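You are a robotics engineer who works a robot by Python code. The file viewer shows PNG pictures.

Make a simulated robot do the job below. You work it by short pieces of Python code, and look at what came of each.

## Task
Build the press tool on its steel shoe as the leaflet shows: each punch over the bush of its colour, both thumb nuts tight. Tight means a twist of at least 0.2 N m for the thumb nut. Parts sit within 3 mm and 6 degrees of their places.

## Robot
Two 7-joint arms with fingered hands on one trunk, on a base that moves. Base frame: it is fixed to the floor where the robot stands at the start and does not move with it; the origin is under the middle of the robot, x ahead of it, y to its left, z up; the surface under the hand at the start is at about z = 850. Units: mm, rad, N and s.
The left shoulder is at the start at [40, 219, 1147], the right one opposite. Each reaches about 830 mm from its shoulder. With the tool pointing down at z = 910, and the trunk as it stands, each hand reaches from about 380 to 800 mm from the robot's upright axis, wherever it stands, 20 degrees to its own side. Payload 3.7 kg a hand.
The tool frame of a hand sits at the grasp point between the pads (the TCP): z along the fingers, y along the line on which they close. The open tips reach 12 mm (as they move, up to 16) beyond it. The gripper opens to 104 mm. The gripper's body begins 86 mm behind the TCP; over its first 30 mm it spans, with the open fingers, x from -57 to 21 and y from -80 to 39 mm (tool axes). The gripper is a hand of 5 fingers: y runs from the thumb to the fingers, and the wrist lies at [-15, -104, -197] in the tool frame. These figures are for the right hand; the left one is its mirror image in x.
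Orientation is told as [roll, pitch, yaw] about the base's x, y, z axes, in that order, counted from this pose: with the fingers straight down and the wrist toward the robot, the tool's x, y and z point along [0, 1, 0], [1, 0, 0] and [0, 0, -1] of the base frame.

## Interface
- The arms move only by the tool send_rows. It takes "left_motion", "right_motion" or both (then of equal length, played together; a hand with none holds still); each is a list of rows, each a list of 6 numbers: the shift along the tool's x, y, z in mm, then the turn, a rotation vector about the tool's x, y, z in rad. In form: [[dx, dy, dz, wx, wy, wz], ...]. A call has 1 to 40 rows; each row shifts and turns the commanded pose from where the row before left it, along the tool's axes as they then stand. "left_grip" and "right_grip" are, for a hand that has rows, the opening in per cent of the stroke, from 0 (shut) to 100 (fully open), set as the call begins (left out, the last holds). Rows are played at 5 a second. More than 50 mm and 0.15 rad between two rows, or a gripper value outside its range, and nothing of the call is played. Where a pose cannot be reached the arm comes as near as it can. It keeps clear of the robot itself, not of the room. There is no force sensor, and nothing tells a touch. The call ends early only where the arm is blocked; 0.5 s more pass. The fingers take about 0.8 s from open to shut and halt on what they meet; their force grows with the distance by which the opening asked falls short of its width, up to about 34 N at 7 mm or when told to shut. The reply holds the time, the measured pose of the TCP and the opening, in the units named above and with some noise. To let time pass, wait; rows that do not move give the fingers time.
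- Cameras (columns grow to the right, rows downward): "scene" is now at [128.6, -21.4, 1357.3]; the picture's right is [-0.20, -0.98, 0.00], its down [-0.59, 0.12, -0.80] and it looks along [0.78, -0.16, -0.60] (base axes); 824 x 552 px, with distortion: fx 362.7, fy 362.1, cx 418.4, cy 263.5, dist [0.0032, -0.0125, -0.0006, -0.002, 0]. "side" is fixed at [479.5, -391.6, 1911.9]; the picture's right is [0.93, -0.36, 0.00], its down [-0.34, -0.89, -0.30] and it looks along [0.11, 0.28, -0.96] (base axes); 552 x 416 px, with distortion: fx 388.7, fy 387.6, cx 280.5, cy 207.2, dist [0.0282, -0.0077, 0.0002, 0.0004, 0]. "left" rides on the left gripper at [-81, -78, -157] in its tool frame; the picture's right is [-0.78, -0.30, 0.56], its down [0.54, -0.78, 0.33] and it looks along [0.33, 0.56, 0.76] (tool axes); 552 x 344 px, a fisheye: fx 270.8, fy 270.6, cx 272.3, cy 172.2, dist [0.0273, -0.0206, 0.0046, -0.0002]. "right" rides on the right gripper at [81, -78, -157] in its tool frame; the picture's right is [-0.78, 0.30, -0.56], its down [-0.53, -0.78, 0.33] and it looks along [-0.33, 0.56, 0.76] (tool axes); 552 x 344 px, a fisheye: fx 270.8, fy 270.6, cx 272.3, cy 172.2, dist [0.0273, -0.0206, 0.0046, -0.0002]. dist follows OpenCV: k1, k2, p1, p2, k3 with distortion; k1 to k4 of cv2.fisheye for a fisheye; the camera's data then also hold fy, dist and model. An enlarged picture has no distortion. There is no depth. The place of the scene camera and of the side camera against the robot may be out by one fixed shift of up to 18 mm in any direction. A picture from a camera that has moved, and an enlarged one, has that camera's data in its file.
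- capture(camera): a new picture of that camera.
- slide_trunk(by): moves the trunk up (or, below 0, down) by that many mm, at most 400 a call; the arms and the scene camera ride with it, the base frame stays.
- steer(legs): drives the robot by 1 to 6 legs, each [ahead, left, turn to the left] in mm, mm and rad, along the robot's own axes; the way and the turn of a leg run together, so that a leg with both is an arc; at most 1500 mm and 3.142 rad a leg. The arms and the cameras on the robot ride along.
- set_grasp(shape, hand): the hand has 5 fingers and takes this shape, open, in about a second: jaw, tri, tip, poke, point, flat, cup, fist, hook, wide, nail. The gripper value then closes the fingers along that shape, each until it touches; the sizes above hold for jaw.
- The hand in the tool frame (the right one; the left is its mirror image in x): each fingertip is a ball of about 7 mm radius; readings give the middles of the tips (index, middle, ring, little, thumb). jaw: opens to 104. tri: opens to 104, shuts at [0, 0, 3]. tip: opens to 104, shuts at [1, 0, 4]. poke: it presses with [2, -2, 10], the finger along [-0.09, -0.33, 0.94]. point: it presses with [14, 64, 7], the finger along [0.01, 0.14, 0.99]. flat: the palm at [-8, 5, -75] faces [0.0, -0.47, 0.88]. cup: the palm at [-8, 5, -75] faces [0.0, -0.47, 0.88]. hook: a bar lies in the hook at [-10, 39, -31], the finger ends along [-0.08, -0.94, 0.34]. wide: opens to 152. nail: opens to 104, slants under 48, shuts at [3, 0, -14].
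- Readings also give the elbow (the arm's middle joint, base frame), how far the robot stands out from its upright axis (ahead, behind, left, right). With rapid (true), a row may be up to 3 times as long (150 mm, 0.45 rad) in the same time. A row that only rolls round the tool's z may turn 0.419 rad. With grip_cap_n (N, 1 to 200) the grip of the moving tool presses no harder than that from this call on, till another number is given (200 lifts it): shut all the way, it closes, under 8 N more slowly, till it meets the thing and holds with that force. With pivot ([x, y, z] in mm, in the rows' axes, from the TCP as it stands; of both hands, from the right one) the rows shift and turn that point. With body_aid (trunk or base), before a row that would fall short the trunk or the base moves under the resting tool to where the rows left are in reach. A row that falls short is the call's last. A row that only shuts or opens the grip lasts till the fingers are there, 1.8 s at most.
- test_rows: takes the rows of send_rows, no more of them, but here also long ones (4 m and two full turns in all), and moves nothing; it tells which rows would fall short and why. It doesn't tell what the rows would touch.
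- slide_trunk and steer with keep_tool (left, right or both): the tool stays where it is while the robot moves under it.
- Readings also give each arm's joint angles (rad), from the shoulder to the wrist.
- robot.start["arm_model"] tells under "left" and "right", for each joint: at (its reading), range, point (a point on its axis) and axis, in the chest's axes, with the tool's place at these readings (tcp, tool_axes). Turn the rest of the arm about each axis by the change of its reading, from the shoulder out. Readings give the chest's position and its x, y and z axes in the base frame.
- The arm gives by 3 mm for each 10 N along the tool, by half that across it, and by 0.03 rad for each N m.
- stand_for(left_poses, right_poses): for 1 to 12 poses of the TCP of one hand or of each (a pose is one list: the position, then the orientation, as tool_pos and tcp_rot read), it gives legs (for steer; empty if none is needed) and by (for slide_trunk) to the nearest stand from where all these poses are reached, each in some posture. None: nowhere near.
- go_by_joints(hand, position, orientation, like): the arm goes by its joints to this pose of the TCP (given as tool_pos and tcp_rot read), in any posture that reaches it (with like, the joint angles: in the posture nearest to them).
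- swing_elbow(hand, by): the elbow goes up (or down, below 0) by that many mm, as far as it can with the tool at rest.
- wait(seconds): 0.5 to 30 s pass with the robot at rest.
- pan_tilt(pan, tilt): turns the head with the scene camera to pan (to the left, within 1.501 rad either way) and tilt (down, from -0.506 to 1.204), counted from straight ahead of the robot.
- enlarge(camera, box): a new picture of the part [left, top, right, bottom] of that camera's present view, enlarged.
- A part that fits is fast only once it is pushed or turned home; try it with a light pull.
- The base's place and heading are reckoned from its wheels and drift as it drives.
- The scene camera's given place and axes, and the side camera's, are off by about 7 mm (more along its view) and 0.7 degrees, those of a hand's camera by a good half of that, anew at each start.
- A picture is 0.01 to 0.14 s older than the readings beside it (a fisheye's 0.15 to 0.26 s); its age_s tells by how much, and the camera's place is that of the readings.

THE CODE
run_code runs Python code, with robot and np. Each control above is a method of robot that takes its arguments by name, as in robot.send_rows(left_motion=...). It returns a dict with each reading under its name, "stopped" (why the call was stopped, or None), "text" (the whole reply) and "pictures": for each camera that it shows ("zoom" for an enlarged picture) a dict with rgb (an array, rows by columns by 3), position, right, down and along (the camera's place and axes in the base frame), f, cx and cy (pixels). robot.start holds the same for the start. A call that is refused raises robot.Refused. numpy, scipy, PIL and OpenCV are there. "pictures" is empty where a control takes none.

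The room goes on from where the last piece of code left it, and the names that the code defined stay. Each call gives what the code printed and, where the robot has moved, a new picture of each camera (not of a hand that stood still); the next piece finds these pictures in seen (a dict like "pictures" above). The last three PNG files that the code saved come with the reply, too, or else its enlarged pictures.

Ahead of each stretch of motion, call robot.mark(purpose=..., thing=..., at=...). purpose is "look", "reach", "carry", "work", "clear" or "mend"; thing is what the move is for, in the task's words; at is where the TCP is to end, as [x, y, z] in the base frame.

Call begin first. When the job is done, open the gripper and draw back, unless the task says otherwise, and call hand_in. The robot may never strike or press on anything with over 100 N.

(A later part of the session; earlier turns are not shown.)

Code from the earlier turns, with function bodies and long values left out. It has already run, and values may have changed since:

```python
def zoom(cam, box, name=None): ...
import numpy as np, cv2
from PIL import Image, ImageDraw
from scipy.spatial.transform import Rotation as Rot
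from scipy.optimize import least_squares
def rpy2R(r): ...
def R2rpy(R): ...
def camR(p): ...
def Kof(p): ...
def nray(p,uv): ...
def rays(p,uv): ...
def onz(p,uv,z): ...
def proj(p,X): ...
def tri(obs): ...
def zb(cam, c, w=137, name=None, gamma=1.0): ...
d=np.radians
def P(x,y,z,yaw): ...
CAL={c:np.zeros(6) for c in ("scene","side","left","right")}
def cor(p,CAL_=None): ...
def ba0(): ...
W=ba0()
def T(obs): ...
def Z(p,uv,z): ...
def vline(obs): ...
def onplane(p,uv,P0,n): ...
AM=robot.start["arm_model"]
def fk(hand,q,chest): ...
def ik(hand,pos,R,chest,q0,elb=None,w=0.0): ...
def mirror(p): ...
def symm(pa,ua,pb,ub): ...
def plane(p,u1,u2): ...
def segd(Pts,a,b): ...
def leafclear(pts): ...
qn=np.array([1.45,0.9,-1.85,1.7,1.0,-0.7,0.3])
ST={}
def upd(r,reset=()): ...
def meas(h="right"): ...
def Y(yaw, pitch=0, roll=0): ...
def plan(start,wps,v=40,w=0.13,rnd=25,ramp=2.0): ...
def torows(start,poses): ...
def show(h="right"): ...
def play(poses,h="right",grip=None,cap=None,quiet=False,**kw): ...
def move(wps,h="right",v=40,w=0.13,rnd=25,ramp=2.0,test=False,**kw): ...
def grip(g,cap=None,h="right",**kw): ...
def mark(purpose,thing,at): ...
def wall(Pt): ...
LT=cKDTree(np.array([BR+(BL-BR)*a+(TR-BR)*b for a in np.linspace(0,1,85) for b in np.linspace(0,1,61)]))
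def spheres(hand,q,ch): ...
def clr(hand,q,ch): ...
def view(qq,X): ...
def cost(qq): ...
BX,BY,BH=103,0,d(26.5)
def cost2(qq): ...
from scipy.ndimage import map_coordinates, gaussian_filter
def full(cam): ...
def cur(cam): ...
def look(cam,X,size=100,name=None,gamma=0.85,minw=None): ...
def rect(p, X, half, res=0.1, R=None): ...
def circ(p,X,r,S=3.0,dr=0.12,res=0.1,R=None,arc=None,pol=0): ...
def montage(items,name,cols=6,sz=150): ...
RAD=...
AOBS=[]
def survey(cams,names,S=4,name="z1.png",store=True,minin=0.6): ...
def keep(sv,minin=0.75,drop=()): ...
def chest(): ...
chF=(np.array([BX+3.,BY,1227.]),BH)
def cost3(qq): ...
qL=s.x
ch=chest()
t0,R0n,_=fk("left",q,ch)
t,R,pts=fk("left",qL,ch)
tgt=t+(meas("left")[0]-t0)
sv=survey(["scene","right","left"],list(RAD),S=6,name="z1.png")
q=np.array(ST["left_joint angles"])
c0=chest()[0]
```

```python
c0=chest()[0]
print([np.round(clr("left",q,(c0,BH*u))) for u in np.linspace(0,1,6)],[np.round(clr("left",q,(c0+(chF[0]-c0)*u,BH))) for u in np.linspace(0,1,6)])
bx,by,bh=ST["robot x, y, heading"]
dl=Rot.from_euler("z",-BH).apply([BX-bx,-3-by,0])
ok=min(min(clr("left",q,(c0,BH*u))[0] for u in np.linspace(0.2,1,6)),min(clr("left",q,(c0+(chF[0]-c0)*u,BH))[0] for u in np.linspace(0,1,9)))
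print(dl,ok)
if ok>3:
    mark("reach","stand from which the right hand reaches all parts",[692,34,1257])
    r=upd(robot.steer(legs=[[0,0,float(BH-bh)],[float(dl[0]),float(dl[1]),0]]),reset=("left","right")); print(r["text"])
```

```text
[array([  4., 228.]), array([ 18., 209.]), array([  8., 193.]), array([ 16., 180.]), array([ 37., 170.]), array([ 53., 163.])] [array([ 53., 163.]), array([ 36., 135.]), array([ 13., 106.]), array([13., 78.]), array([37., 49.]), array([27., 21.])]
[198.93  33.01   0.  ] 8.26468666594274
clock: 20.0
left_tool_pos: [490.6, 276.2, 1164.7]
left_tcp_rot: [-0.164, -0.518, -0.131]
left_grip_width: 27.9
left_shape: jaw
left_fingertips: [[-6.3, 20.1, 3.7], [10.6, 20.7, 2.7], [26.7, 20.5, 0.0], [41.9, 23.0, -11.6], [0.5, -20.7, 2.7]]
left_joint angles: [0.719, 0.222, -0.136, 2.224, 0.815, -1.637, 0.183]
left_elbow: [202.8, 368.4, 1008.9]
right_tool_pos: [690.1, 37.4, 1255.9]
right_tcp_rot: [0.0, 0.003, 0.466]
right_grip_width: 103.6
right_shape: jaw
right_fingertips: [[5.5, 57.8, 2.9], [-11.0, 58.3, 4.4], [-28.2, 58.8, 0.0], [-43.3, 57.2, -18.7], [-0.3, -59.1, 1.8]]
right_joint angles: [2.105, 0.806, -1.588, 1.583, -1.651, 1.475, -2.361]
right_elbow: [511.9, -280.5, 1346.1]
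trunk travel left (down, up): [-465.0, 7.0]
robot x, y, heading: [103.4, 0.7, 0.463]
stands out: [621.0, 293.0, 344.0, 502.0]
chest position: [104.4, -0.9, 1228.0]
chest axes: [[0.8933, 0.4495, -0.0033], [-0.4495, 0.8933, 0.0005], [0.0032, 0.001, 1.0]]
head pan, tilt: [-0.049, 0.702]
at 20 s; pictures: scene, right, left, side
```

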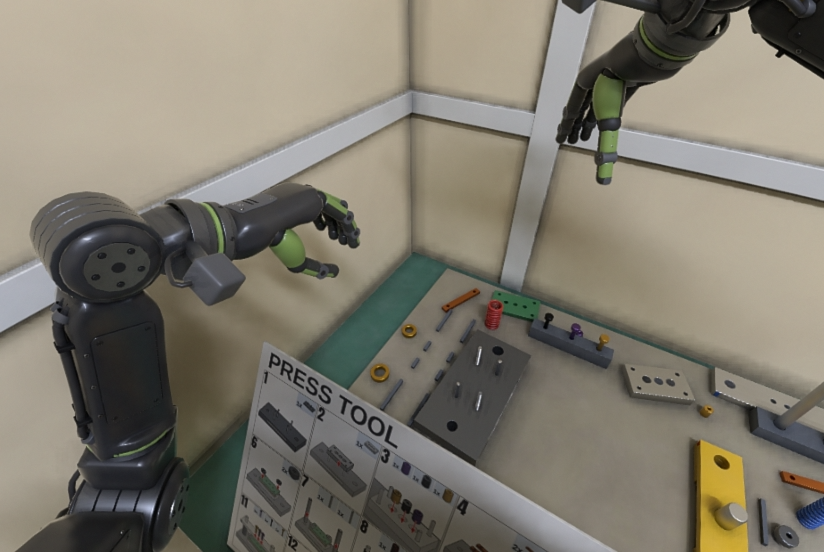

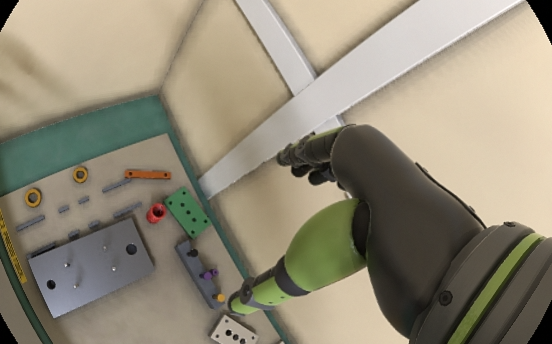

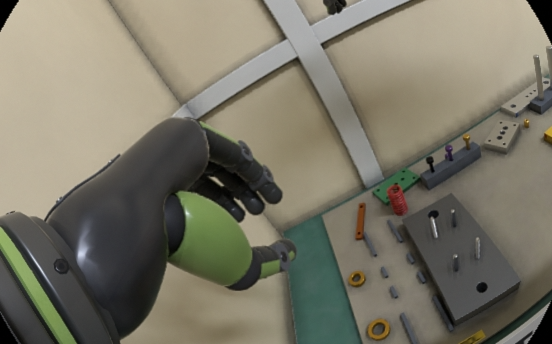

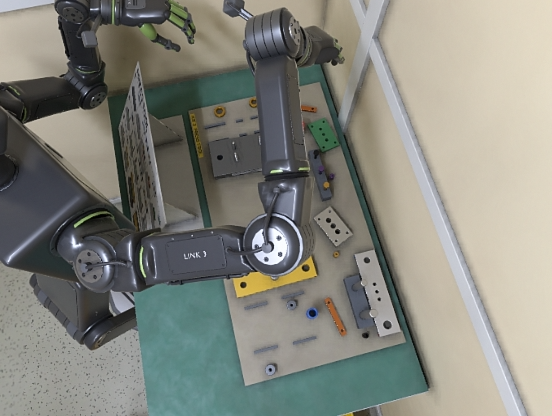

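```python
mark("look","parts on the mat",meas()[0])
r=upd(robot.pan_tilt(pan=-0.66,tilt=0.88))
sv=survey(["scene","right","left"],list(RAD),S=8,name="z1.png")
```

```text
0 scene shoe hole far inl 0.96 r 10.42 [ 4.9  -1.54]
1 scene shoe hole near inl 0.92 r 8.50 [ 4.57 -0.26]
2 scene die h1 inl 0.83 r 3.68 [ 4.04 -2.36]
3 scene die h2 inl 0.83 r 3.65 [ 3.84 -2.68]
4 scene die h3 inl 0.89 r 3.66 [ 3.61 -2.28]
5 scene die h4 inl 0.92 r 3.68 [ 3.96 -2.19]
6 scene die mid inl 0.97 r 7.43 [ 3.94 -2.44]
7 scene strip1 hole a inl 0.93 r 3.60 [ 6.02 -1.52]
8 scene strip1 hole b inl 0.82 r 3.62 [ 5.58 -2.03]
9 scene green mid hole inl 0.97 r 4.57 [ 5.93 -2.  ]
10 scene pplate hole blue inl 0.93 r 8.48 [ 3.17 -2.95]
11 scene strip2 a inl 1.00 r 3.61 [ 2.72 -2.53]
12 scene strip2 b inl 0.99 r 3.60 [ 2.27 -2.75]
13 scene yellow hole red inl 0.96 r 10.50 [ 3.36 -2.12]
14 scene yellow hole blue inl 0.99 r 8.55 [ 2.85 -1.27]
15 right shoe hole far inl 0.85 r 10.47 [ 4.85 -4.83]
16 right shoe hole near inl 0.50 r 8.60 [ 4.01 -3.62]
17 right die h1 inl 0.96 r 3.75 [ 3.7 -5.7]
18 right die h2 inl 0.97 r 3.69 [ 3.7  -5.66]
19 right die h4 inl 1.00 r 3.70 [ 3.67 -5.51]
20 right die mid inl 0.93 r 7.46 [ 3.55 -6.01]
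21 right strip1 hole a inl 1.00 r 3.61 [ 5.08 -4.77]
22 right strip1 hole b inl 0.89 r 3.62 [ 4.39 -5.29]
23 right green mid hole inl 0.92 r 4.59 [ 5.03 -5.16]
24 left shoe hole far inl 0.85 r 10.35 [ 2.36 -0.48]
25 left shoe hole near inl 0.96 r 8.47 [ 2.28 -0.31]
26 left die h1 inl 0.75 r 3.54 [ 1.12 -0.03]
27 left die h2 inl 0.53 r 3.38 [0.42 0.95]
28 left die h3 inl 0.62 r 3.45 [0.62 0.96]
29 left die h4 inl 0.69 r 3.50 [1.24 0.09]
30 left die mid inl 0.61 r 7.35 [ 1.19 -0.07]
31 left strip1 hole a inl 1.00 r 3.55 [ 3.19 -0.7 ]
32 left strip1 hole b inl 0.83 r 3.57 [ 2.77 -1.11]
33 left green mid hole inl 0.54 r 4.52 [ 2.6 -0.7]
34 left pplate hole blue inl 0.39 r 8.27 [-0.2   1.87]
at 21 s; pictures: scene, side, z1.png
```

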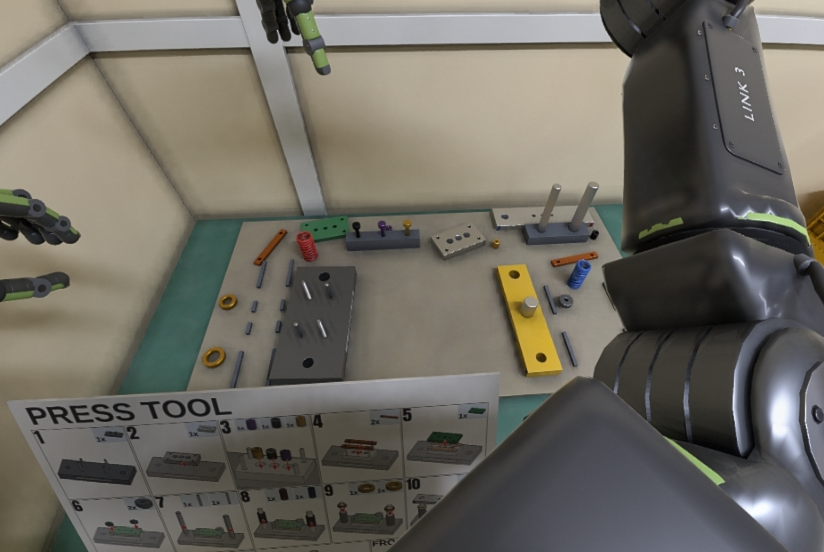

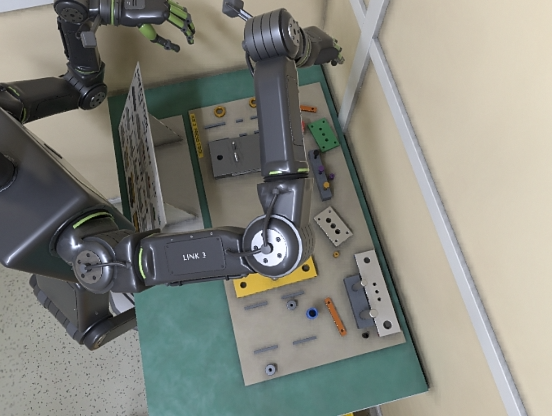

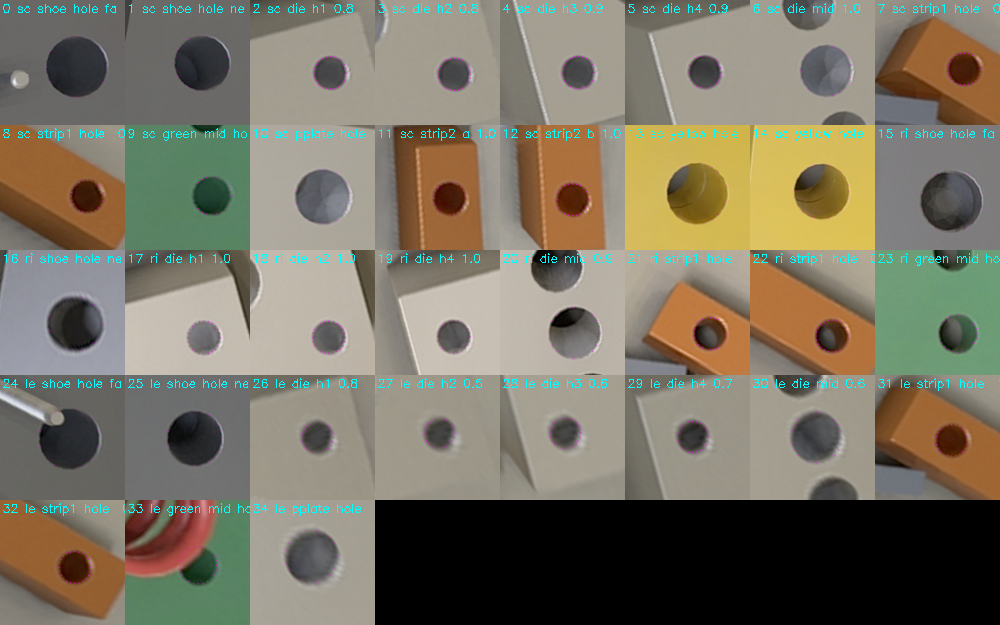

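```python
keep(sv,0.8,drop=(16,))
lib5=r'''
SAMEZ=[["die h1","die h2","die h3","die h4","die mid"],["shoe hole far","shoe hole near"],["yellow hole red","yellow hole blue"],["strip1 hole a","strip1 hole b","strip2 a","strip2 b"]]
DIST=[]
NOISE={}; STAND={}
def standof(p): return 3 if p["cam"]=="side" else (0 if p["t"]<3.5 else 1 if p["t"]<11 else 2 if p["t"]<18 else -1)
def skey(p): return (p["cam"],tuple(np.round(p["position"],1)),tuple(np.round(p["along"],4)))
def cor(p,CAL_=None):
    c=CAL[p["cam"]]+NOISE.get(skey(p),0)
    R=camR(p); q=dict(p)
    pos=np.array(p["position"],float)+R@c[:3]; R2=R@Rot.from_rotvec(c[3:]).as_matrix()
    if "t" in p and p["cam"]!="side" and standof(p) in STAND:
        s=STAND[standof(p)]; Rz=Rot.from_euler("z",s[2]).as_matrix(); pos=Rz@pos+[s[0],s[1],0]; R2=Rz@R2
    q["position"]=pos; q["right"],q["down"],q["along"]=R2.T
    return q
def ba(verbose=True,extra=None):
    names=sorted(set(k for k,_,_ in AOBS)); cams=["scene","side","left","right"]
    sk=sorted(set(skey(m) for _,m,_ in AOBS))
    ci=np.array([cams.index(m["cam"]) for _,m,_ in AOBS]); si=np.array([sk.index(skey(m)) for _,m,_ in AOBS]); ni=np.array([names.index(k) for k,_,_ in AOBS])
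    st=np.array([standof(m) for _,m,_ in AOBS]); st[(st==3)|(st==-1)]=3
    Pp=np.array([m["position"] for _,m,_ in AOBS],float); Rr=np.array([camR(m) for _,m,_ in AOBS]); dr=np.array([nray(m,uv)[0] for _,m,uv in AOBS])
    sig=np.array([{"scene":1.6e-4,"side":1.6e-4}.get(m["cam"],3e-4) for _,m,_ in AOBS])
    nS=len(sk); sc=np.array([1,1,1,.001,.001,.001])
    def un(x): return x[:24].reshape(4,6)*sc,np.vstack([x[24:33].reshape(3,3)*[1,1,.001],np.zeros(3)]),x[33:33+6*nS].reshape(nS,6)*sc,x[33+6*nS:].reshape(-1,3)
    def rr(x):
        C,S,N,X=un(x); c=C[ci]+N[si]
        pos=Pp+np.einsum("nij,nj->ni",Rr,c[:,:3]); dd=np.einsum("nij,nj->ni",Rr,Rot.from_rotvec(c[:,3:]).apply(dr))
        Rz=Rot.from_rotvec(np.c_[np.zeros((len(st),2)),S[st,2]]); pos=Rz.apply(pos)+np.c_[S[st,:2],np.zeros(len(st))]; dd=Rz.apply(dd)
        v=X[ni]-pos; return np.cross(dd,v),np.linalg.norm(v,axis=1)
    def res(x):
        C,S,N,X=un(x); e,dist=rr(x)
        e=e/np.hypot(dist*sig,0.08)[:,None]; e=e/((1+(e**2).sum(1)/9)**.25)[:,None]
        o=[e.ravel(),(C[:2]/[9,9,11,.008,.008,.008]).ravel(),(C[2:]/[2.2,2.2,2.5,.005,.005,.005]).ravel(),(S[:3]/[5,5,.01]).ravel(),(N/[.25,.25,.25,.001,.001,.001]).ravel()]
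        ix={k:i for i,k in enumerate(names)}
        for g in SAMEZ:
            g=[ix[k] for k in g if k in ix]
            if len(g)>1: o.append((X[g,2]-X[g,2].mean())/0.1)
        for a,b,L in DIST:
            if a in ix and b in ix: o.append([(np.linalg.norm(X[ix[a]]-X[ix[b]])-L)/0.05])
        if extra: o.append(extra({k:X[i] for k,i in ix.items()}))
        return np.concatenate(o)
    x0=np.r_[np.array([CAL[c]/sc for c in cams]).ravel(),np.array([STAND.get(i,np.zeros(3))/[1,1,.001] for i in range(3)]).ravel(),np.array([NOISE.get(k,np.zeros(6))/sc for k in sk]).ravel(),np.array([W[k] for k in names]).ravel()]
    s=least_squares(res,x0,max_nfev=30); C,S,N,X=un(s.x)
    sd=np.sqrt(np.diag(np.linalg.inv(s.jac.T@s.jac)))
    for i,c in enumerate(cams): CAL[c]=C[i]; print(c,s.x[6*i:6*i+6],"+-",sd[6*i:6*i+6])
    for i in range(3): STAND[i]=S[i]
    for i,k in enumerate(sk): NOISE[k]=N[i]
    e,dist=rr(s.x); e=np.linalg.norm(e,axis=1)
    print("cost",s.cost,"n",len(AOBS),"rms mm",np.sqrt((e**2).mean()),"noise rms",np.sqrt(((N/sc)**2).mean(0)))
    for i,k in enumerate(names):
        W[k]=X[i].copy()
        if verbose: print(f"{k:20s}",X[i],sd[33+6*nS+3*i:36+6*nS+3*i],f"n {np.sum(ni==i)} max {e[ni==i].max():.2f}")
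'''
exec(lib5)
W0={k:v.copy() for k,v in W.items()}
ba(); print(STAND)
n_=lambda a,b: np.linalg.norm(W[a]-W[b])
print(n_("shoe hole far","shoe hole near"),n_("yellow hole red","yellow hole blue"),n_("die h1","die h2"),n_("die h4","die h3"),n_("die h1","die h4"),n_("die h2","die h3"),n_("strip1 hole a","strip1 hole b"),n_("strip2 a","strip2 b"))
```

```text
scene [ -0.69  -6.91 -10.98   0.43   3.71  -2.69] +- [1.02 1.2  1.06 1.21 1.66 1.46]
side [-4.99  6.29 -1.47  6.84  1.42  3.24] +- [2.6  1.87 2.54 1.62 2.22 2.27]
left [-1.35  2.    6.84  3.31 -3.48  1.33] +- [1.13 0.81 0.93 1.85 2.14 1.36]
right [-0.3  -2.79 -1.97  1.77  2.56 -7.73] +- [1.51 1.24 1.07 1.68 1.68 1.62]
cost 38.738835828458285 n 128 rms mm 0.09955556374199825 noise rms [0.1  0.09 0.2  0.45 0.51 0.44]
die h1               [ 714.71 -150.61  877.24] [1.7  1.55 1.27] n 8 max 0.16
die h2               [ 734.63 -224.14  877.21] [1.8  1.68 1.27] n 8 max 0.27
die h3               [ 697.79 -234.    877.23] [1.74 1.65 1.27] n 8 max 0.10
die h4               [ 677.98 -160.56  877.23] [1.63 1.52 1.27] n 8 max 0.16
die mid              [ 706.32 -192.32  877.21] [1.72 1.6  1.27] n 11 max 0.13
green mid hole       [794.57  79.48 869.28] [1.77 1.51 1.29] n 12 max 0.35
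pplate hole blue     [ 753.95 -311.61  872.98] [1.94 1.84 1.31] n 8 max 0.13
shoe hole far        [649.36  82.45 884.2 ] [1.44 1.28 1.2 ] n 8 max 0.18
shoe hole near       [481.59 112.21 884.22] [1.09 1.03 1.2 ] n 5 max 0.10
strip1 hole a        [732.59 211.13 867.23] [1.62 1.41 1.27] n 7 max 0.12
strip1 hole b        [798.27 172.47 867.27] [1.77 1.51 1.27] n 7 max 0.07
strip2 a             [ 615.26 -376.45  867.23] [1.75 1.8  1.27] n 11 max 0.21
strip2 b             [ 619.61 -452.47  867.25] [1.86 1.95 1.27] n 7 max 0.23
yellow hole blue     [ 422.78 -254.47  879.3 ] [1.31 1.4  1.22] n 8 max 0.17
yellow hole red      [ 592.2  -272.02  879.3 ] [1.58 1.58 1.23] n 12 max 0.21
{0: array([ 2.59,  0.32, -0.  ]), 1: array([ 3.21,  0.09, -0.  ]), 2: array([ 3.3 ,  1.85, -0.  ])}
170.38939055522204 170.32456420261565 76.18139933476029 76.06131501891977 38.063358026208654 38.13455695001171 76.21679610223212 76.13676072249164
at 21 s; pictures: none, as the robot has not moved
```

```python
DIST=[("shoe hole far","shoe hole near",170),("yellow hole red","yellow hole blue",170),("die h1","die h2",76),("die h4","die h3",76),("strip1 hole a","strip1 hole b",76),("strip2 a","strip2 b",76)]
ba(verbose=True)
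def Rz(a): return Rot.from_euler("z",a).as_matrix()
def frame(a,b):
    v=W[b]-W[a]; return (W[a]+W[b])/2,np.arctan2(v[1],v[0])
def edge(p,A,B,nrm,S=2.5,res=0.05,pol=0,show=False):
    # offset along nrm of the strongest edge near the line A-B
    A,B,nrm=map(lambda v:np.array(v,float),(A,B,nrm)); t=np.arange(-S,S+1e-6,res); u=np.linspace(0,1,40)
    Pt=A+(B-A)*u[:,None,None]+nrm*t[None,:,None]
    uv=proj(cor(p),Pt.reshape(-1,3)).reshape(40,-1,2).astype(np.float32)
    im=np.sqrt(cv2.remap(p["rgb"],uv[...,0],uv[...,1],cv2.INTER_CUBIC).astype(float)+4)
    pr=gaussian_filter(np.median(im,0),(2,0)); g=np.gradient(pr,axis=0); m=np.linalg.norm(g,axis=1)
    if pol: m=m*(np.sign(g.sum(1))==pol)
    pk=[i for i in range(1,len(t)-1) if m[i]>=m[i-1] and m[i]>m[i+1] and m[i]>0.3*m.max()]
    pk.sort(key=lambda i:-m[i])
    return [(round(float(t[i]),2),round(float(m[i]/res*np.sign(g[i].sum())),1)) for i in pk[:3]]
def draw(p,segs=(),circles=(),pts=(),name=None,gamma=0.8,scale=1.0):
    im=(255*(p["rgb"]/255.)**gamma).astype(np.uint8); q=cor(p)
    if scale!=1: im=cv2.resize(im,None,fx=scale,fy=scale,interpolation=cv2.INTER_CUBIC)
    def px(X): return np.rint(((proj(q,X)+.5)*scale-.5)*8).astype(np.int32)
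    for A,B in segs: cv2.polylines(im,[px(np.linspace(A,B,8))],False,(255,0,255),1,cv2.LINE_AA,3)
    for c in circles:
        X,r_=c[:2]; R=c[2] if len(c)>2 else np.eye(3); th=np.linspace(0,2*np.pi,25)[:-1]
        for u in px(np.array(X)+r_*(np.cos(th)[:,None]*R[:,0]+np.sin(th)[:,None]*R[:,1])): cv2.circle(im,tuple(map(int,u)),6,(0,255,255),-1,cv2.LINE_AA,3)
    for X in pts: cv2.circle(im,tuple(map(int,px(np.array(X,float)))),16,(255,0,0),-1,cv2.LINE_AA,3)
    if name: Image.fromarray(im).save(name)
    return im
def box(c,a,L,Wd,H,R=None):
    R=Rz(a) if R is None else R; V=[c+R@np.array([sx*L/2,sy*Wd/2,z]) for z in(0,-H) for sx,sy in((1,1),(-1,1),(-1,-1),(1,-1))]
    return [(V[i],V[(i+1)%4]) for i in range(4)]+[(V[4+i],V[4+(i+1)%4]) for i in range(4)]+[(V[i],V[i+4]) for i in range(4)]
SH,SA=frame("shoe hole near","shoe hole far"); print("shoe",SH,np.degrees(SA))
def shoe(x,y,z=0): return SH+Rz(SA)@np.array([x,y,z],float)
DC=np.mean([W[f"die h{i}"] for i in(1,2,3,4)],0); DA=(frame("die h1","die h2")[1]+frame("die h4","die h3")[1])/2; print("die",DC,np.degrees(DA))
pd_=look("scene",DC,130); ps=look("scene",shoe(0,0,20),130)
Rd=Rz(DA)
print("die +y",edge(pd_,DC+Rd@[-30,28,0],DC+Rd@[30,28,0],Rd[:,1],5),"-y",edge(pd_,DC+Rd@[-30,-28,0],DC+Rd@[30,-28,0],-Rd[:,1],5))
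print("die +x",edge(pd_,DC+Rd@[47,-20,0],DC+Rd@[47,20,0],Rd[:,0],5),"-x",edge(pd_,DC+Rd@[-47,-20,0],DC+Rd@[-47,20,0],-Rd[:,0],5))
draw(pd_,box(DC,DA,96,56,16),[(DC+Rd@[x,0,0],7.35) for x in(-20,0,20)],name="z1.png")
PINS={"studF":(38,19,48),"dowelF":(38,-19,39),"dowelN":(-38,19,39),"studN":(-38,-19,48)}
pc=[(shoe(x,y,z),3) for x,y,h in PINS.values() for z in(0,h)]
draw(ps,circles=pc,name="z2.png"); pl=look("left",shoe(0,0,20),120); draw(pl,circles=pc,name="z3.png",scale=1.5)
```

```text
scene [ -0.98  -6.54 -10.66   0.27   3.71  -2.7 ] +- [0.96 1.09 0.94 1.18 1.65 1.46]
side [-5.65  6.08  0.19  6.88  1.13  3.23] +- [2.35 1.81 1.23 1.56 2.2  2.27]
left [-1.03  2.16  6.63  3.08 -3.29  1.51] +- [1.05 0.78 0.88 1.84 2.13 1.34]
right [-1.13 -2.45 -2.08  1.63  2.38 -7.78] +- [1.14 1.16 1.05 1.67 1.62 1.62]
cost 39.54041822602831 n 128 rms mm 0.1006527222702238 noise rms [0.1  0.09 0.2  0.45 0.53 0.44]
die h1               [ 713.61 -150.03  877.67] [1.01 1.37 1.13] n 8 max 0.15
die h2               [ 733.47 -223.4   877.66] [1.11 1.4  1.13] n 8 max 0.26
die h3               [ 696.74 -233.28  877.65] [1.12 1.34 1.13] n 8 max 0.09
die h4               [ 676.91 -159.93  877.69] [1.02 1.31 1.13] n 8 max 0.14
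die mid              [ 705.22 -191.65  877.65] [1.06 1.35 1.13] n 11 max 0.13
green mid hole       [793.29  79.64 869.73] [0.83 1.49 1.14] n 12 max 0.36
pplate hole blue     [ 752.77 -310.71  873.42] [1.27 1.44 1.18] n 8 max 0.13
shoe hole far        [648.34  82.6  884.65] [0.77 1.26 1.06] n 8 max 0.17
shoe hole near       [480.95 112.3  884.66] [0.76 1.03 1.06] n 5 max 0.12
strip1 hole a        [731.44 211.04 867.68] [0.8  1.4  1.12] n 7 max 0.13
strip1 hole b        [796.93 172.46 867.75] [0.8  1.51 1.13] n 7 max 0.06
strip2 a             [ 614.35 -375.44  867.69] [1.35 1.24 1.12] n 11 max 0.20
strip2 b             [ 618.7  -451.32  867.72] [1.48 1.25 1.12] n 7 max 0.23
yellow hole blue     [ 422.24 -253.71  879.74] [1.14 1.02 1.08] n 8 max 0.19
yellow hole red      [ 591.34 -271.22  879.74] [1.16 1.2  1.08] n 12 max 0.21
shoe [564.64  97.45 884.65] -10.061170999342881
die [ 705.18 -191.66  877.67] -74.8644954739147
die +y [(0.8, -2.8)] -y [(1.1, -13.1), (0.4, 7.6)]
die +x [(2.75, -3.7)] -x [(3.0, -6.9)]
at 21 s; pictures: z1.png, z2.png, z3.png
```

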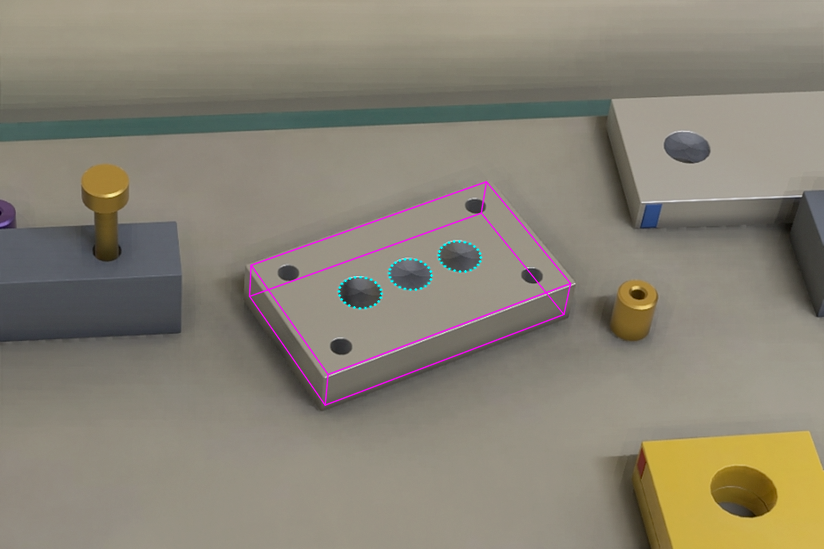

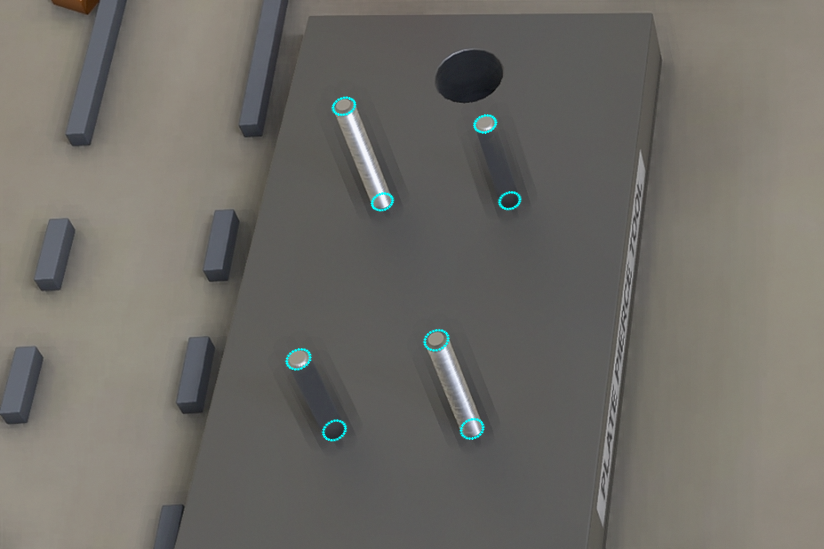

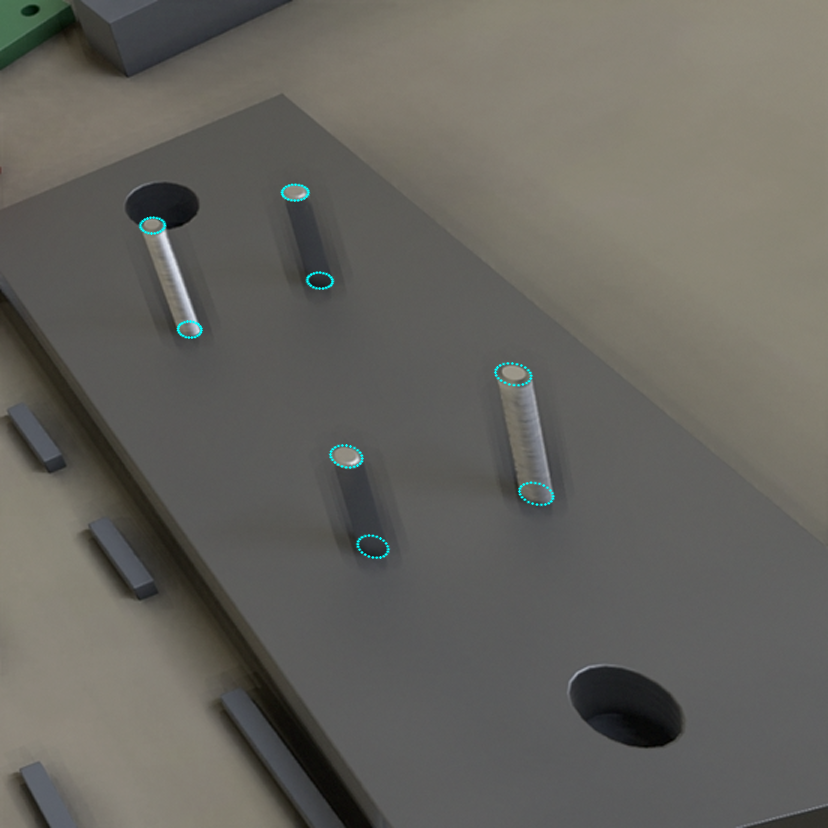

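```python
CH=chest()
def backwall(S,r_): return ((896.6+3+(S[:,1]-376.2)*0.128-S[:,0])*0.992-r_-15).min()
def rclr(q):
    S,r_,t,R=spheres("right",q,CH); return round((LT.query(S)[0]-r_).min()),round(backwall(S,r_)),round((S[:,2]-r_).min())
qc=np.array(ST["right_joint angles"])
def simflip(qa,B,RB,elb):
    qb,e,pp=ik("right",np.array(B,float),RB,CH,qn,elb=np.array(elb),w=0.01)
    ta=fk("right",qa,CH)[0]; out=[]
    for u in np.linspace(0,1,9):
        qq=qa+(qb-qa)*u; t=fk("right",qq,CH)[0]; out.append((round(segd(t[None],ta,np.array(B,float)+1e-6)),*rclr(qq)))
    print(" qa",qa,"\n qb",qb,round(e,1),pp[3].round(),"\n ",out); return qb
simflip(qc,(640,-190,1010),Y(15),(420,-420,1300))
for A,ya in [((600,-100,1100),26),((590,-130,1040),30),((580,-140,1000),35)]:
    qa,e,pp=ik("right",np.array(A,float),Y(ya),CH,qc,elb=np.array([430,-400,1340]),w=0.01); print(A,e,pp[3].round())
    simflip(qa,(640,-190,990),Y(15),(420,-420,1300))
```

```text
qa [ 2.1   0.81 -1.59  1.58 -1.65  1.47 -2.36] 
 qb [ 0.49  1.73 -0.66  2.21  1.05 -0.93  0.98] 0.0 [ 374. -463. 1269.] 
  [(0, 102, 64, 1172), (90, 102, 120, 1172), (122, 102, 124, 1172), (100, 102, 71, 1152), (57, 102, 75, 1134), (84, 102, 37, 1120), (103, 102, 26, 1103), (72, 102, 23, 1042), (0, 102, 80, 980)]
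(600, -100, 1100) 0.015563981575120189 [ 415. -436. 1289.]
 qa [ 2.73  1.37 -2.55  2.3  -1.82  1.17 -2.2 ] 
 qb [ 0.48  1.71 -0.71  2.2   0.98 -0.9   1.02] 0.0 [ 378. -463. 1261.] 
  [(0, 102, 134, 1070), (108, 102, 199, 1052), (173, 102, 210, 1080), (194, 102, 159, 1120), (177, 102, 158, 1138), (142, 102, 103, 1083), (114, 102, 76, 1075), (70, 102, 51, 1016), (0, 102, 80, 960)]
(590, -130, 1040) 0.11165435593963888 [ 382. -458. 1273.]
 qa [ 0.3   1.72 -0.34  2.36 -1.96  0.97 -2.29] 
 qb [ 0.48  1.71 -0.71  2.2   0.98 -0.9   1.02] 0.0 [ 378. -463. 1261.] 
  [(0, 102, 142, 1010), (89, 102, 185, 1009), (154, 102, 208, 1041), (189, 102, 158, 1081), (196, 102, 155, 1111), (178, 102, 95, 1082), (142, 102, 69, 1070), (78, 102, 49, 1018), (0, 102, 80, 960)]
(580, -140, 1000) 0.01110770659224184 [ 382. -442. 1334.]
 qa [ 0.06  1.94 -0.4   2.36 -2.13  0.59 -2.17] 
 qb [ 0.48  1.71 -0.71  2.2   0.98 -0.9   1.02] 0.0 [ 378. -463. 1261.] 
  [(0, 102, 153, 970), (76, 102, 177, 977), (138, 102, 187, 1009), (180, 102, 155, 1047), (199, 102, 137, 1074), (181, 102, 81, 1068), (130, 102, 53, 1057), (68, 102, 46, 1010), (0, 102, 80, 960)]
at 21 s; pictures: none, as the robot has not moved
```

```python
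rng=np.random.default_rng(0); loR,hiR=np.array(AM["right"]["range"]).T
def allpost(B,RB,n=60):
    out=[]
    for i in range(n):
        qq,e,pp=ik("right",np.array(B,float),RB,CH,rng.uniform(loR,hiR)*0.8)
        if e<1: out.append((qq,pp[3]))
    return out
for B in [(610,-200,1060)]:
    ta=fk("right",qc,CH)[0]
    for qb,el in sorted(allpost(B,Y(15),90),key=lambda o:(o[0][5]>0,o[1][2])):
        o=np.array([(segd(fk("right",qc+(qb-qc)*u,CH)[0][None],ta,np.array(B,float)),*rclr(qc+(qb-qc)*u)) for u in np.linspace(0,1,11)])
        print(qb,el.round(),"dev",round(o[:,0].max()),"leaf,wall,z",o[:,1:].min(0))
```

```text
[ 0.2   0.77  0.49  2.31  0.83 -1.99  0.35] [ 394. -357. 1015.] dev 302 leaf,wall,z [ 74.  -9. 943.]
[ 0.2   0.77  0.49  2.31  0.83 -1.99  0.35] [ 394. -357. 1015.] dev 302 leaf,wall,z [ 74.  -9. 943.]
[ 0.2   0.77  0.49  2.31  0.83 -1.99  0.35] [ 394. -357. 1015.] dev 302 leaf,wall,z [ 74.  -9. 943.]
[ 0.2   0.77  0.49  2.31  0.83 -1.99  0.35] [ 394. -357. 1015.] dev 302 leaf,wall,z [ 74.  -9. 943.]
[ 0.13  0.87  0.49  2.31  0.9  -1.9   0.43] [ 386. -382. 1033.] dev 281 leaf,wall,z [ 81.  -8. 961.]
[ 0.12  0.88  0.49  2.31  0.91 -1.89  0.44] [ 385. -385. 1035.] dev 279 leaf,wall,z [ 81.  -8. 963.]
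[ 0.11  0.89  0.49  2.31  0.91 -1.88  0.45] [ 384. -387. 1037.] dev 276 leaf,wall,z [ 82.  -8. 965.]
[ 0.07  0.93  0.49  2.31  0.94 -1.84  0.48] [ 381. -398. 1047.] dev 267 leaf,wall,z [ 83.  -7. 975.]
[-0.01  1.01  0.51  2.31  0.99 -1.76  0.54] [ 374. -418. 1068.] dev 251 leaf,wall,z [ 86.  -6. 994.]
[-0.01  1.02  0.51  2.31  0.99 -1.75  0.54] [ 374. -419. 1069.] dev 250 leaf,wall,z [ 86.  -6. 995.]
[-0.03  1.03  0.51  2.31  1.   -1.74  0.55] [ 373. -421. 1072.] dev 247 leaf,wall,z [ 86.  -6. 998.]
[-0.07  1.06  0.52  2.31  1.02 -1.7   0.57] [ 370. -428. 1081.] dev 241 leaf,wall,z [  87.   -6. 1004.]
[-0.07  1.07  0.53  2.31  1.02 -1.7   0.58] [ 370. -430. 1083.] dev 239 leaf,wall,z [  87.   -5. 1006.]
[-0.12  1.11  0.55  2.31  1.04 -1.65  0.6 ] [ 367. -437. 1095.] dev 231 leaf,wall,z [  88.   -5. 1014.]
[-0.34  1.23  0.67  2.31  1.1  -1.52  0.68] [ 358. -458. 1134.] dev 204 leaf,wall,z [  90.   -3. 1030.]
[-0.36  1.24  0.68  2.31  1.1  -1.51  0.68] [ 358. -459. 1136.] dev 202 leaf,wall,z [  90.   -3. 1030.]
[ 1.26 -0.31  1.18  2.31 -0.83 -1.99 -1.43] [ 465.   24. 1141.] dev 634 leaf,wall,z [  18.   49. 1030.]
[ 1.29 -0.32  1.21  2.31 -0.85 -1.96 -1.46] [ 465.   27. 1150.] dev 641 leaf,wall,z [  22.   51. 1030.]
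[-0.48  1.28  0.77  2.31  1.12 -1.45  0.71] [ 354. -465. 1153.] dev 190 leaf,wall,z [  90.   -3. 1030.]
[-0.82  1.35  1.03  2.31  1.15 -1.35  0.76] [ 349. -474. 1184.] dev 174 leaf,wall,z [  91.   -2. 1030.]
[-1.    1.37  1.19  2.31  1.17 -1.31  0.78] [ 347. -476. 1196.] dev 179 leaf,wall,z [  90.   -4. 1030.]
[ 1.86  1.76 -1.71  2.31  1.18 -1.25  0.8 ] [ 345. -478. 1213.] dev 168 leaf,wall,z [ 102.   18. 1030.]
[ 1.86  1.76 -1.7   2.31  1.18 -1.25  0.8 ] [ 345. -478. 1214.] dev 167 leaf,wall,z [ 102.   18. 1030.]
[ 1.53 -0.38  1.42  2.31 -0.99 -1.76 -1.62] [ 461.   45. 1219.] dev 696 leaf,wall,z [  53.   61. 1030.]
[ 1.41  1.76 -1.31  2.31  1.2  -1.17  0.84] [ 342. -479. 1239.] dev 154 leaf,wall,z [ 102.   25. 1030.]
[ 1.35  1.77 -1.26  2.31  1.2  -1.15  0.84] [ 342. -479. 1243.] dev 152 leaf,wall,z [ 102.   26. 1030.]
[ 1.34  1.77 -1.25  2.31  1.2  -1.15  0.84] [ 341. -479. 1243.] dev 151 leaf,wall,z [ 102.   26. 1030.]
[ 1.31  1.77 -1.23  2.31  1.2  -1.15  0.85] [ 341. -479. 1245.] dev 150 leaf,wall,z [ 102.   26. 1030.]
[ 1.2   1.78 -1.13  2.31  1.21 -1.12  0.86] [ 341. -479. 1253.] dev 146 leaf,wall,z [ 102.   28. 1030.]
[ 1.06  1.79 -1.01  2.31  1.21 -1.09  0.87] [ 340. -478. 1263.] dev 143 leaf,wall,z [ 102.   29. 1030.]
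[ 0.71  1.87 -0.73  2.31  1.23 -0.97  0.92] [ 337. -473. 1299.] dev 126 leaf,wall,z [ 102.   34. 1030.]
[ 0.65  1.89 -0.69  2.31  1.24 -0.94  0.93] [ 337. -471. 1307.] dev 122 leaf,wall,z [ 102.   35. 1030.]
[ 1.88 -0.38  1.72  2.31 -1.12 -1.46 -1.78] [ 449.   39. 1316.] dev 758 leaf,wall,z [  84.   64. 1030.]
[ 1.88 -0.38  1.72  2.31 -1.12 -1.46 -1.78] [ 449.   39. 1316.] dev 758 leaf,wall,z [  84.   64. 1030.]
[ 0.32  2.09 -0.52  2.31  1.25 -0.71  1.04] [ 335. -445. 1373.] dev 104 leaf,wall,z [ 102.   48. 1030.]
[ 0.31  2.1  -0.52  2.31  1.25 -0.69  1.05] [ 335. -442. 1377.] dev 103 leaf,wall,z [ 102.   49. 1030.]
[ 0.31  2.1  -0.51  2.31  1.25 -0.69  1.05] [ 335. -442. 1377.] dev 103 leaf,wall,z [ 102.   49. 1030.]
[ 0.28  2.13 -0.51  2.31  1.25 -0.66  1.07] [ 336. -437. 1385.] dev 101 leaf,wall,z [ 102.   51. 1030.]
[ 0.23  2.17 -0.5   2.31  1.24 -0.61  1.1 ] [ 336. -429. 1398.] dev 99 leaf,wall,z [ 102.   55. 1030.]
[ 2.2  -0.29  2.01  2.31 -1.2  -1.14 -1.93] [ 431.   -1. 1404.] dev 797 leaf,wall,z [ 100.   64. 1030.]
[ 0.08  2.36 -0.49  2.31  1.17 -0.39  1.27] [ 341. -385. 1446.] dev 85 leaf,wall,z [ 102.   58. 1030.]
[ 0.05  2.39 -0.49  2.31  1.15 -0.35  1.31] [ 342. -376. 1454.] dev 82 leaf,wall,z [ 102.   58. 1030.]
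[ 0.01  2.44 -0.5   2.31  1.09 -0.3   1.39] [ 344. -363. 1464.] dev 77 leaf,wall,z [ 102.   58. 1030.]
[-0.01  2.47 -0.51  2.31  1.04 -0.27  1.46] [ 345. -354. 1470.] dev 74 leaf,wall,z [ 102.   58. 1030.]
[-0.03  2.5  -0.51  2.31  0.98 -0.24  1.53] [ 346. -346. 1475.] dev 72 leaf,wall,z [ 102.   58. 1030.]
[-0.03  2.51 -0.51  2.31  0.96 -0.23  1.56] [ 347. -342. 1477.] dev 71 leaf,wall,z [ 102.   58. 1030.]
[-0.06  2.55 -0.52  2.31  0.85 -0.19  1.69] [ 348. -332. 1483.] dev 68 leaf,wall,z [ 102.   55. 1030.]
[-0.06  2.55 -0.52  2.31  0.85 -0.19  1.69] [ 348. -332. 1483.] dev 68 leaf,wall,z [ 102.   55. 1030.]
[-0.06  2.55 -0.52  2.31  0.85 -0.19  1.69] [ 348. -332. 1483.] dev 68 leaf,wall,z [ 102.   55. 1030.]
[-0.06  2.55 -0.52  2.31  0.85 -0.19  1.69] [ 348. -332. 1483.] dev 68 leaf,wall,z [ 102.   55. 1030.]
[-0.06  2.55 -0.52  2.31  0.85 -0.19  1.69] [ 348. -332. 1483.] dev 68 leaf,wall,z [ 102.   55. 1030.]
[-0.06  2.55 -0.52  2.31  0.85 -0.19  1.69] [ 348. -332. 1483.] dev 68 leaf,wall,z [ 102.   55. 1030.]
[ 2.78  0.19  2.47  2.31 -1.17 -0.39 -2.35] [ 377. -189. 1512.] dev 816 leaf,wall,z [ 102.   64. 1017.]
[-0.09  1.09  0.53  2.31 -2.11  1.68 -2.55] [ 369. -433. 1088.] dev 87 leaf,wall,z [  87.   64. 1009.]
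[ 1.45 -0.37  1.35  2.31  2.2   1.83  1.58] [ 463.   41. 1196.] dev 550 leaf,wall,z [  43.   64. 1030.]
[ 1.53 -0.38  1.42  2.31  2.15  1.76  1.52] [ 461.   45. 1220.] dev 564 leaf,wall,z [  54.   64. 1030.]
[ 1.52  1.76 -1.41  2.31 -1.95  1.19 -2.31] [ 343. -479. 1232.] dev 41 leaf,wall,z [ 102.   47. 1030.]
[ 1.44  1.76 -1.34  2.31 -1.94  1.17 -2.31] [ 342. -479. 1237.] dev 42 leaf,wall,z [ 102.   48. 1030.]
[ 1.41  1.76 -1.31  2.31 -1.94  1.17 -2.3 ] [ 342. -479. 1239.] dev 42 leaf,wall,z [ 102.   49. 1030.]
[ 1.32  1.77 -1.23  2.31 -1.94  1.15 -2.3 ] [ 341. -479. 1245.] dev 44 leaf,wall,z [ 102.   50. 1030.]
[ 0.81  1.84 -0.81  2.31 -1.91  1.01 -2.24] [ 338. -475. 1287.] dev 57 leaf,wall,z [ 102.   51. 1030.]
[ 0.78  1.85 -0.79  2.31 -1.91  1.   -2.23] [ 338. -475. 1289.] dev 58 leaf,wall,z [ 102.   50. 1030.]
[ 1.87 -0.38  1.72  2.31  2.03  1.47  1.36] [ 449.   39. 1315.] dev 617 leaf,wall,z [  84.   64. 1030.]
[ 1.87 -0.38  1.72  2.31  2.03  1.47  1.36] [ 449.   39. 1315.] dev 617 leaf,wall,z [  84.   64. 1030.]
[ 0.42  2.01 -0.56  2.31 -1.89  0.79 -2.14] [ 335. -457. 1349.] dev 69 leaf,wall,z [ 102.   41. 1030.]
[ 2.07 -0.34  1.89  2.31  1.97  1.28  1.27] [ 439.   20. 1369.] dev 648 leaf,wall,z [  94.   64. 1030.]
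[ 2.15 -0.31  1.96  2.31  1.95  1.2   1.24] [ 434.    8. 1390.] dev 660 leaf,wall,z [  98.   64. 1030.]
[ 2.21 -0.28  2.02  2.31  1.94  1.13  1.21] [ 430.   -3. 1406.] dev 670 leaf,wall,z [ 101.   64. 1030.]
[ 0.13  2.28 -0.49  2.31 -1.93  0.48 -1.96] [ 338. -404. 1428.] dev 84 leaf,wall,z [ 102.   22. 1027.]
[ 2.38 -0.19  2.16  2.31  1.91  0.95  1.13] [ 417.  -40. 1448.] dev 696 leaf,wall,z [ 102.   64. 1030.]
[ 0.    2.46 -0.5   2.31 -2.07  0.28 -1.72] [ 344. -358. 1467.] dev 99 leaf,wall,z [ 102.    5. 1027.]
[-0.06  2.55 -0.52  2.31 -2.29  0.19 -1.45] [ 348. -332. 1483.] dev 116 leaf,wall,z [ 102.  -12. 1030.]
[ 2.56 -0.05  2.3   2.31  1.89  0.72  1.02] [ 401.  -95. 1486.] dev 723 leaf,wall,z [ 102.   64. 1030.]
[ 2.56 -0.05  2.3   2.31  1.89  0.72  1.02] [ 401.  -96. 1486.] dev 723 leaf,wall,z [ 102.   64. 1030.]
at 21 s; pictures: none, as the robot has not moved
```

```python
B=np.array([600,-200,1060.])
qb,e,pp=ik("right",B,Y(15),CH,np.array([1.35,1.77,-1.26,2.31,1.2,-1.15,0.84])); print(qb,e)
mark("reach","die block",[705,-192,875])
r=upd(robot.go_by_joints(hand="right",position=[float(x) for x in B],orientation=[0,0,float(d(15))],like=[float(x) for x in qb]),reset=("right",)); print(r["text"])
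```

```text
[ 1.35  1.79 -1.26  2.34  1.2  -1.16  0.86] 2.336589990532477e-05
clock: 26.4
left_tool_pos: [490.5, 277.5, 1162.4]
left_tcp_rot: [-0.164, -0.518, -0.131]
left_grip_width: 27.9
left_shape: jaw
left_fingertips: [[-6.3, 20.1, 3.7], [10.6, 20.7, 2.7], [26.7, 20.5, 0.0], [41.9, 23.0, -11.6], [0.5, -20.7, 2.7]]
left_joint angles: [0.719, 0.222, -0.136, 2.217, 0.815, -1.634, 0.178]
left_elbow: [202.8, 368.4, 1008.9]
right_tool_pos: [601.4, -201.1, 1060.7]
right_tcp_rot: [-0.001, -0.001, 0.259]
right_grip_width: 103.8
right_shape: jaw
right_fingertips: [[5.5, 57.8, 2.9], [-11.0, 58.3, 4.4], [-28.2, 58.8, 0.0], [-43.3, 57.2, -18.7], [-0.3, -59.1, 1.8]]
right_joint angles: [1.311, 1.789, -1.215, 2.342, 1.201, -1.155, 0.869]
right_elbow: [332.0, -482.1, 1245.9]
trunk travel left (down, up): [-465.0, 7.0]
robot x, y, heading: [103.4, 0.6, 0.463]
stands out: [526.0, 294.0, 343.0, 603.0]
chest position: [103.5, -1.8, 1225.7]
chest axes: [[0.8933, 0.4494, -0.0013], [-0.4494, 0.8933, 0.0014], [0.0018, -0.0007, 1.0]]
head pan, tilt: [-0.658, 0.88]
at 26 s; pictures: scene, right, side
```

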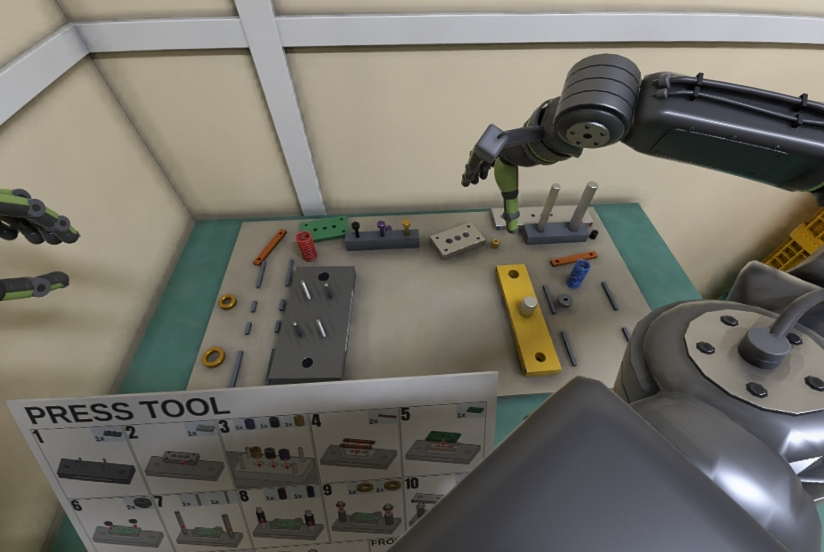

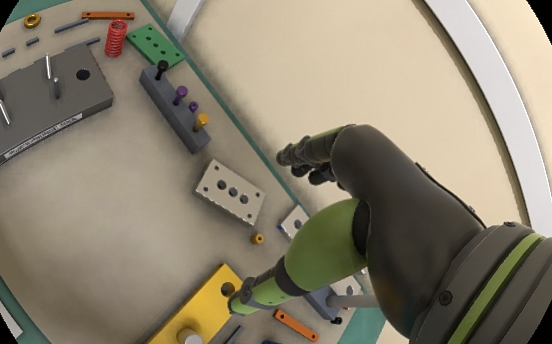

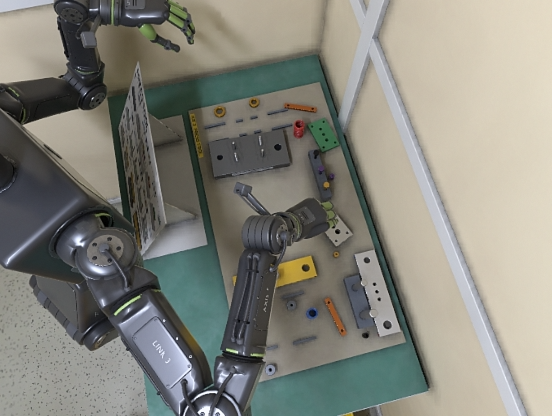

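```python
def survey(cams,names,S=4,name="z1.png",verbose=True):
    items=[];out=[]
    for cam in cams:
        for k in names:
            p=look(cam,W[k],60)
            if p is None: continue
            uv=proj(cor(p),W[k])
            if not(15<uv[0]<p["rgb"].shape[1]-15 and 15<uv[1]<p["rgb"].shape[0]-15): continue
            c=circ(p,W[k],RAD[k],S=S,dr=0.05)
            items.append((f"{len(out)} {cam[:2]} {k[:12]} {c['inl']:.1f}",c["vis"]))
            m={kk:v for kk,v in p.items() if kk!="rgb"}
            out.append((k,m,c["uv"],c["inl"],c["X"]-W[k],c["r"]))
    if name and items: montage(items,name,cols=8,sz=100)
    if verbose: print("; ".join(f"{i} {o[1]['cam'][:2]} {o[0]} {o[3]:.2f} ({o[4][0]:.1f},{o[4][1]:.1f})" for i,o in enumerate(out)))
    return out
sv=survey(["right"],list(RAD),S=3,name=None); keep(sv,0.85)
yawD=np.degrees(DA)+90; RD=Y(yawD)
G=DC+RD[:,0]*2; G[2]=874.5
mark("reach","die block",G)
r=move([(G+[-15,-4,85],RD),(G+[0,0,42],RD)],grip=76)
print(ST["right_fingertips"])
sv=survey(["right","scene"],list(RAD),S=3)
```

```text
0 ri shoe hole far 0.89 (-1.7,1.9); 1 ri die h1 1.00 (-1.8,0.5); 2 ri die h2 1.00 (-1.9,0.2); 3 ri die h3 1.00 (-2.0,0.3); 4 ri die h4 1.00 (-2.0,0.6); 5 ri die mid 1.00 (-1.9,0.5); 6 ri strip1 hole a 0.88 (-1.1,2.8); 7 ri strip1 hole b 0.85 (-0.7,2.4); 8 ri green mid hole 1.00 (-1.1,1.7); 9 ri pplate hole blue 0.79 (-2.0,-0.1); 10 ri strip2 a 1.00 (-2.5,0.0); 11 ri strip2 b 0.99 (-2.6,0.3); 12 ri yellow hole red 0.78 (-2.4,0.3)
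right t 28.2 pos [ 700.9 -190.1  917.1] rpy [ 0.    0.23 15.36] err [-3.76 -0.37  0.6 ] [-0.06  0.22  0.22] w 77.9 elb [418.8, -437.6, 1205.8] q [ 1.07  1.48 -1.41  1.9   0.89 -0.8   0.93]
[[6.3, 45.8, 3.3], [-11.2, 44.9, 4.6], [-27.2, 46.2, 0.0], [-43.2, 47.9, -13.6], [-0.2, -45.9, 2.4]]
0 ri shoe hole far 0.88 (-2.2,-2.1); 1 ri die h1 0.46 (-3.7,0.8); 2 ri die h2 0.22 (-0.1,1.6); 3 ri die h3 0.18 (-3.2,-3.4); 4 ri die h4 0.40 (-2.1,2.4); 5 ri die mid 0.18 (-3.1,3.2); 6 ri pplate hole blue 0.21 (-1.5,-3.0); 7 sc shoe hole far 0.94 (1.5,0.4); 8 sc shoe hole near 0.89 (1.1,0.5); 9 sc die h1 0.21 (2.0,2.5); 10 sc die h2 0.25 (0.8,1.9); 11 sc die h3 0.26 (0.4,2.8); 12 sc die h4 0.36 (3.1,3.0); 13 sc die mid 0.07 (-1.1,-1.8); 14 sc strip1 hole a 0.86 (1.7,0.6); 15 sc strip1 hole b 0.83 (1.7,0.4); 16 sc green mid hole 0.99 (1.6,0.3); 17 sc pplate hole blue 0.92 (1.3,-0.2); 18 sc strip2 a 0.94 (1.2,-0.5); 19 sc strip2 b 0.92 (1.0,-0.4); 20 sc yellow hole red 0.99 (1.1,-0.1); 21 sc yellow hole blue 1.00 (0.9,-0.1)
at 29 s; pictures: scene, right, side, z1.png
```

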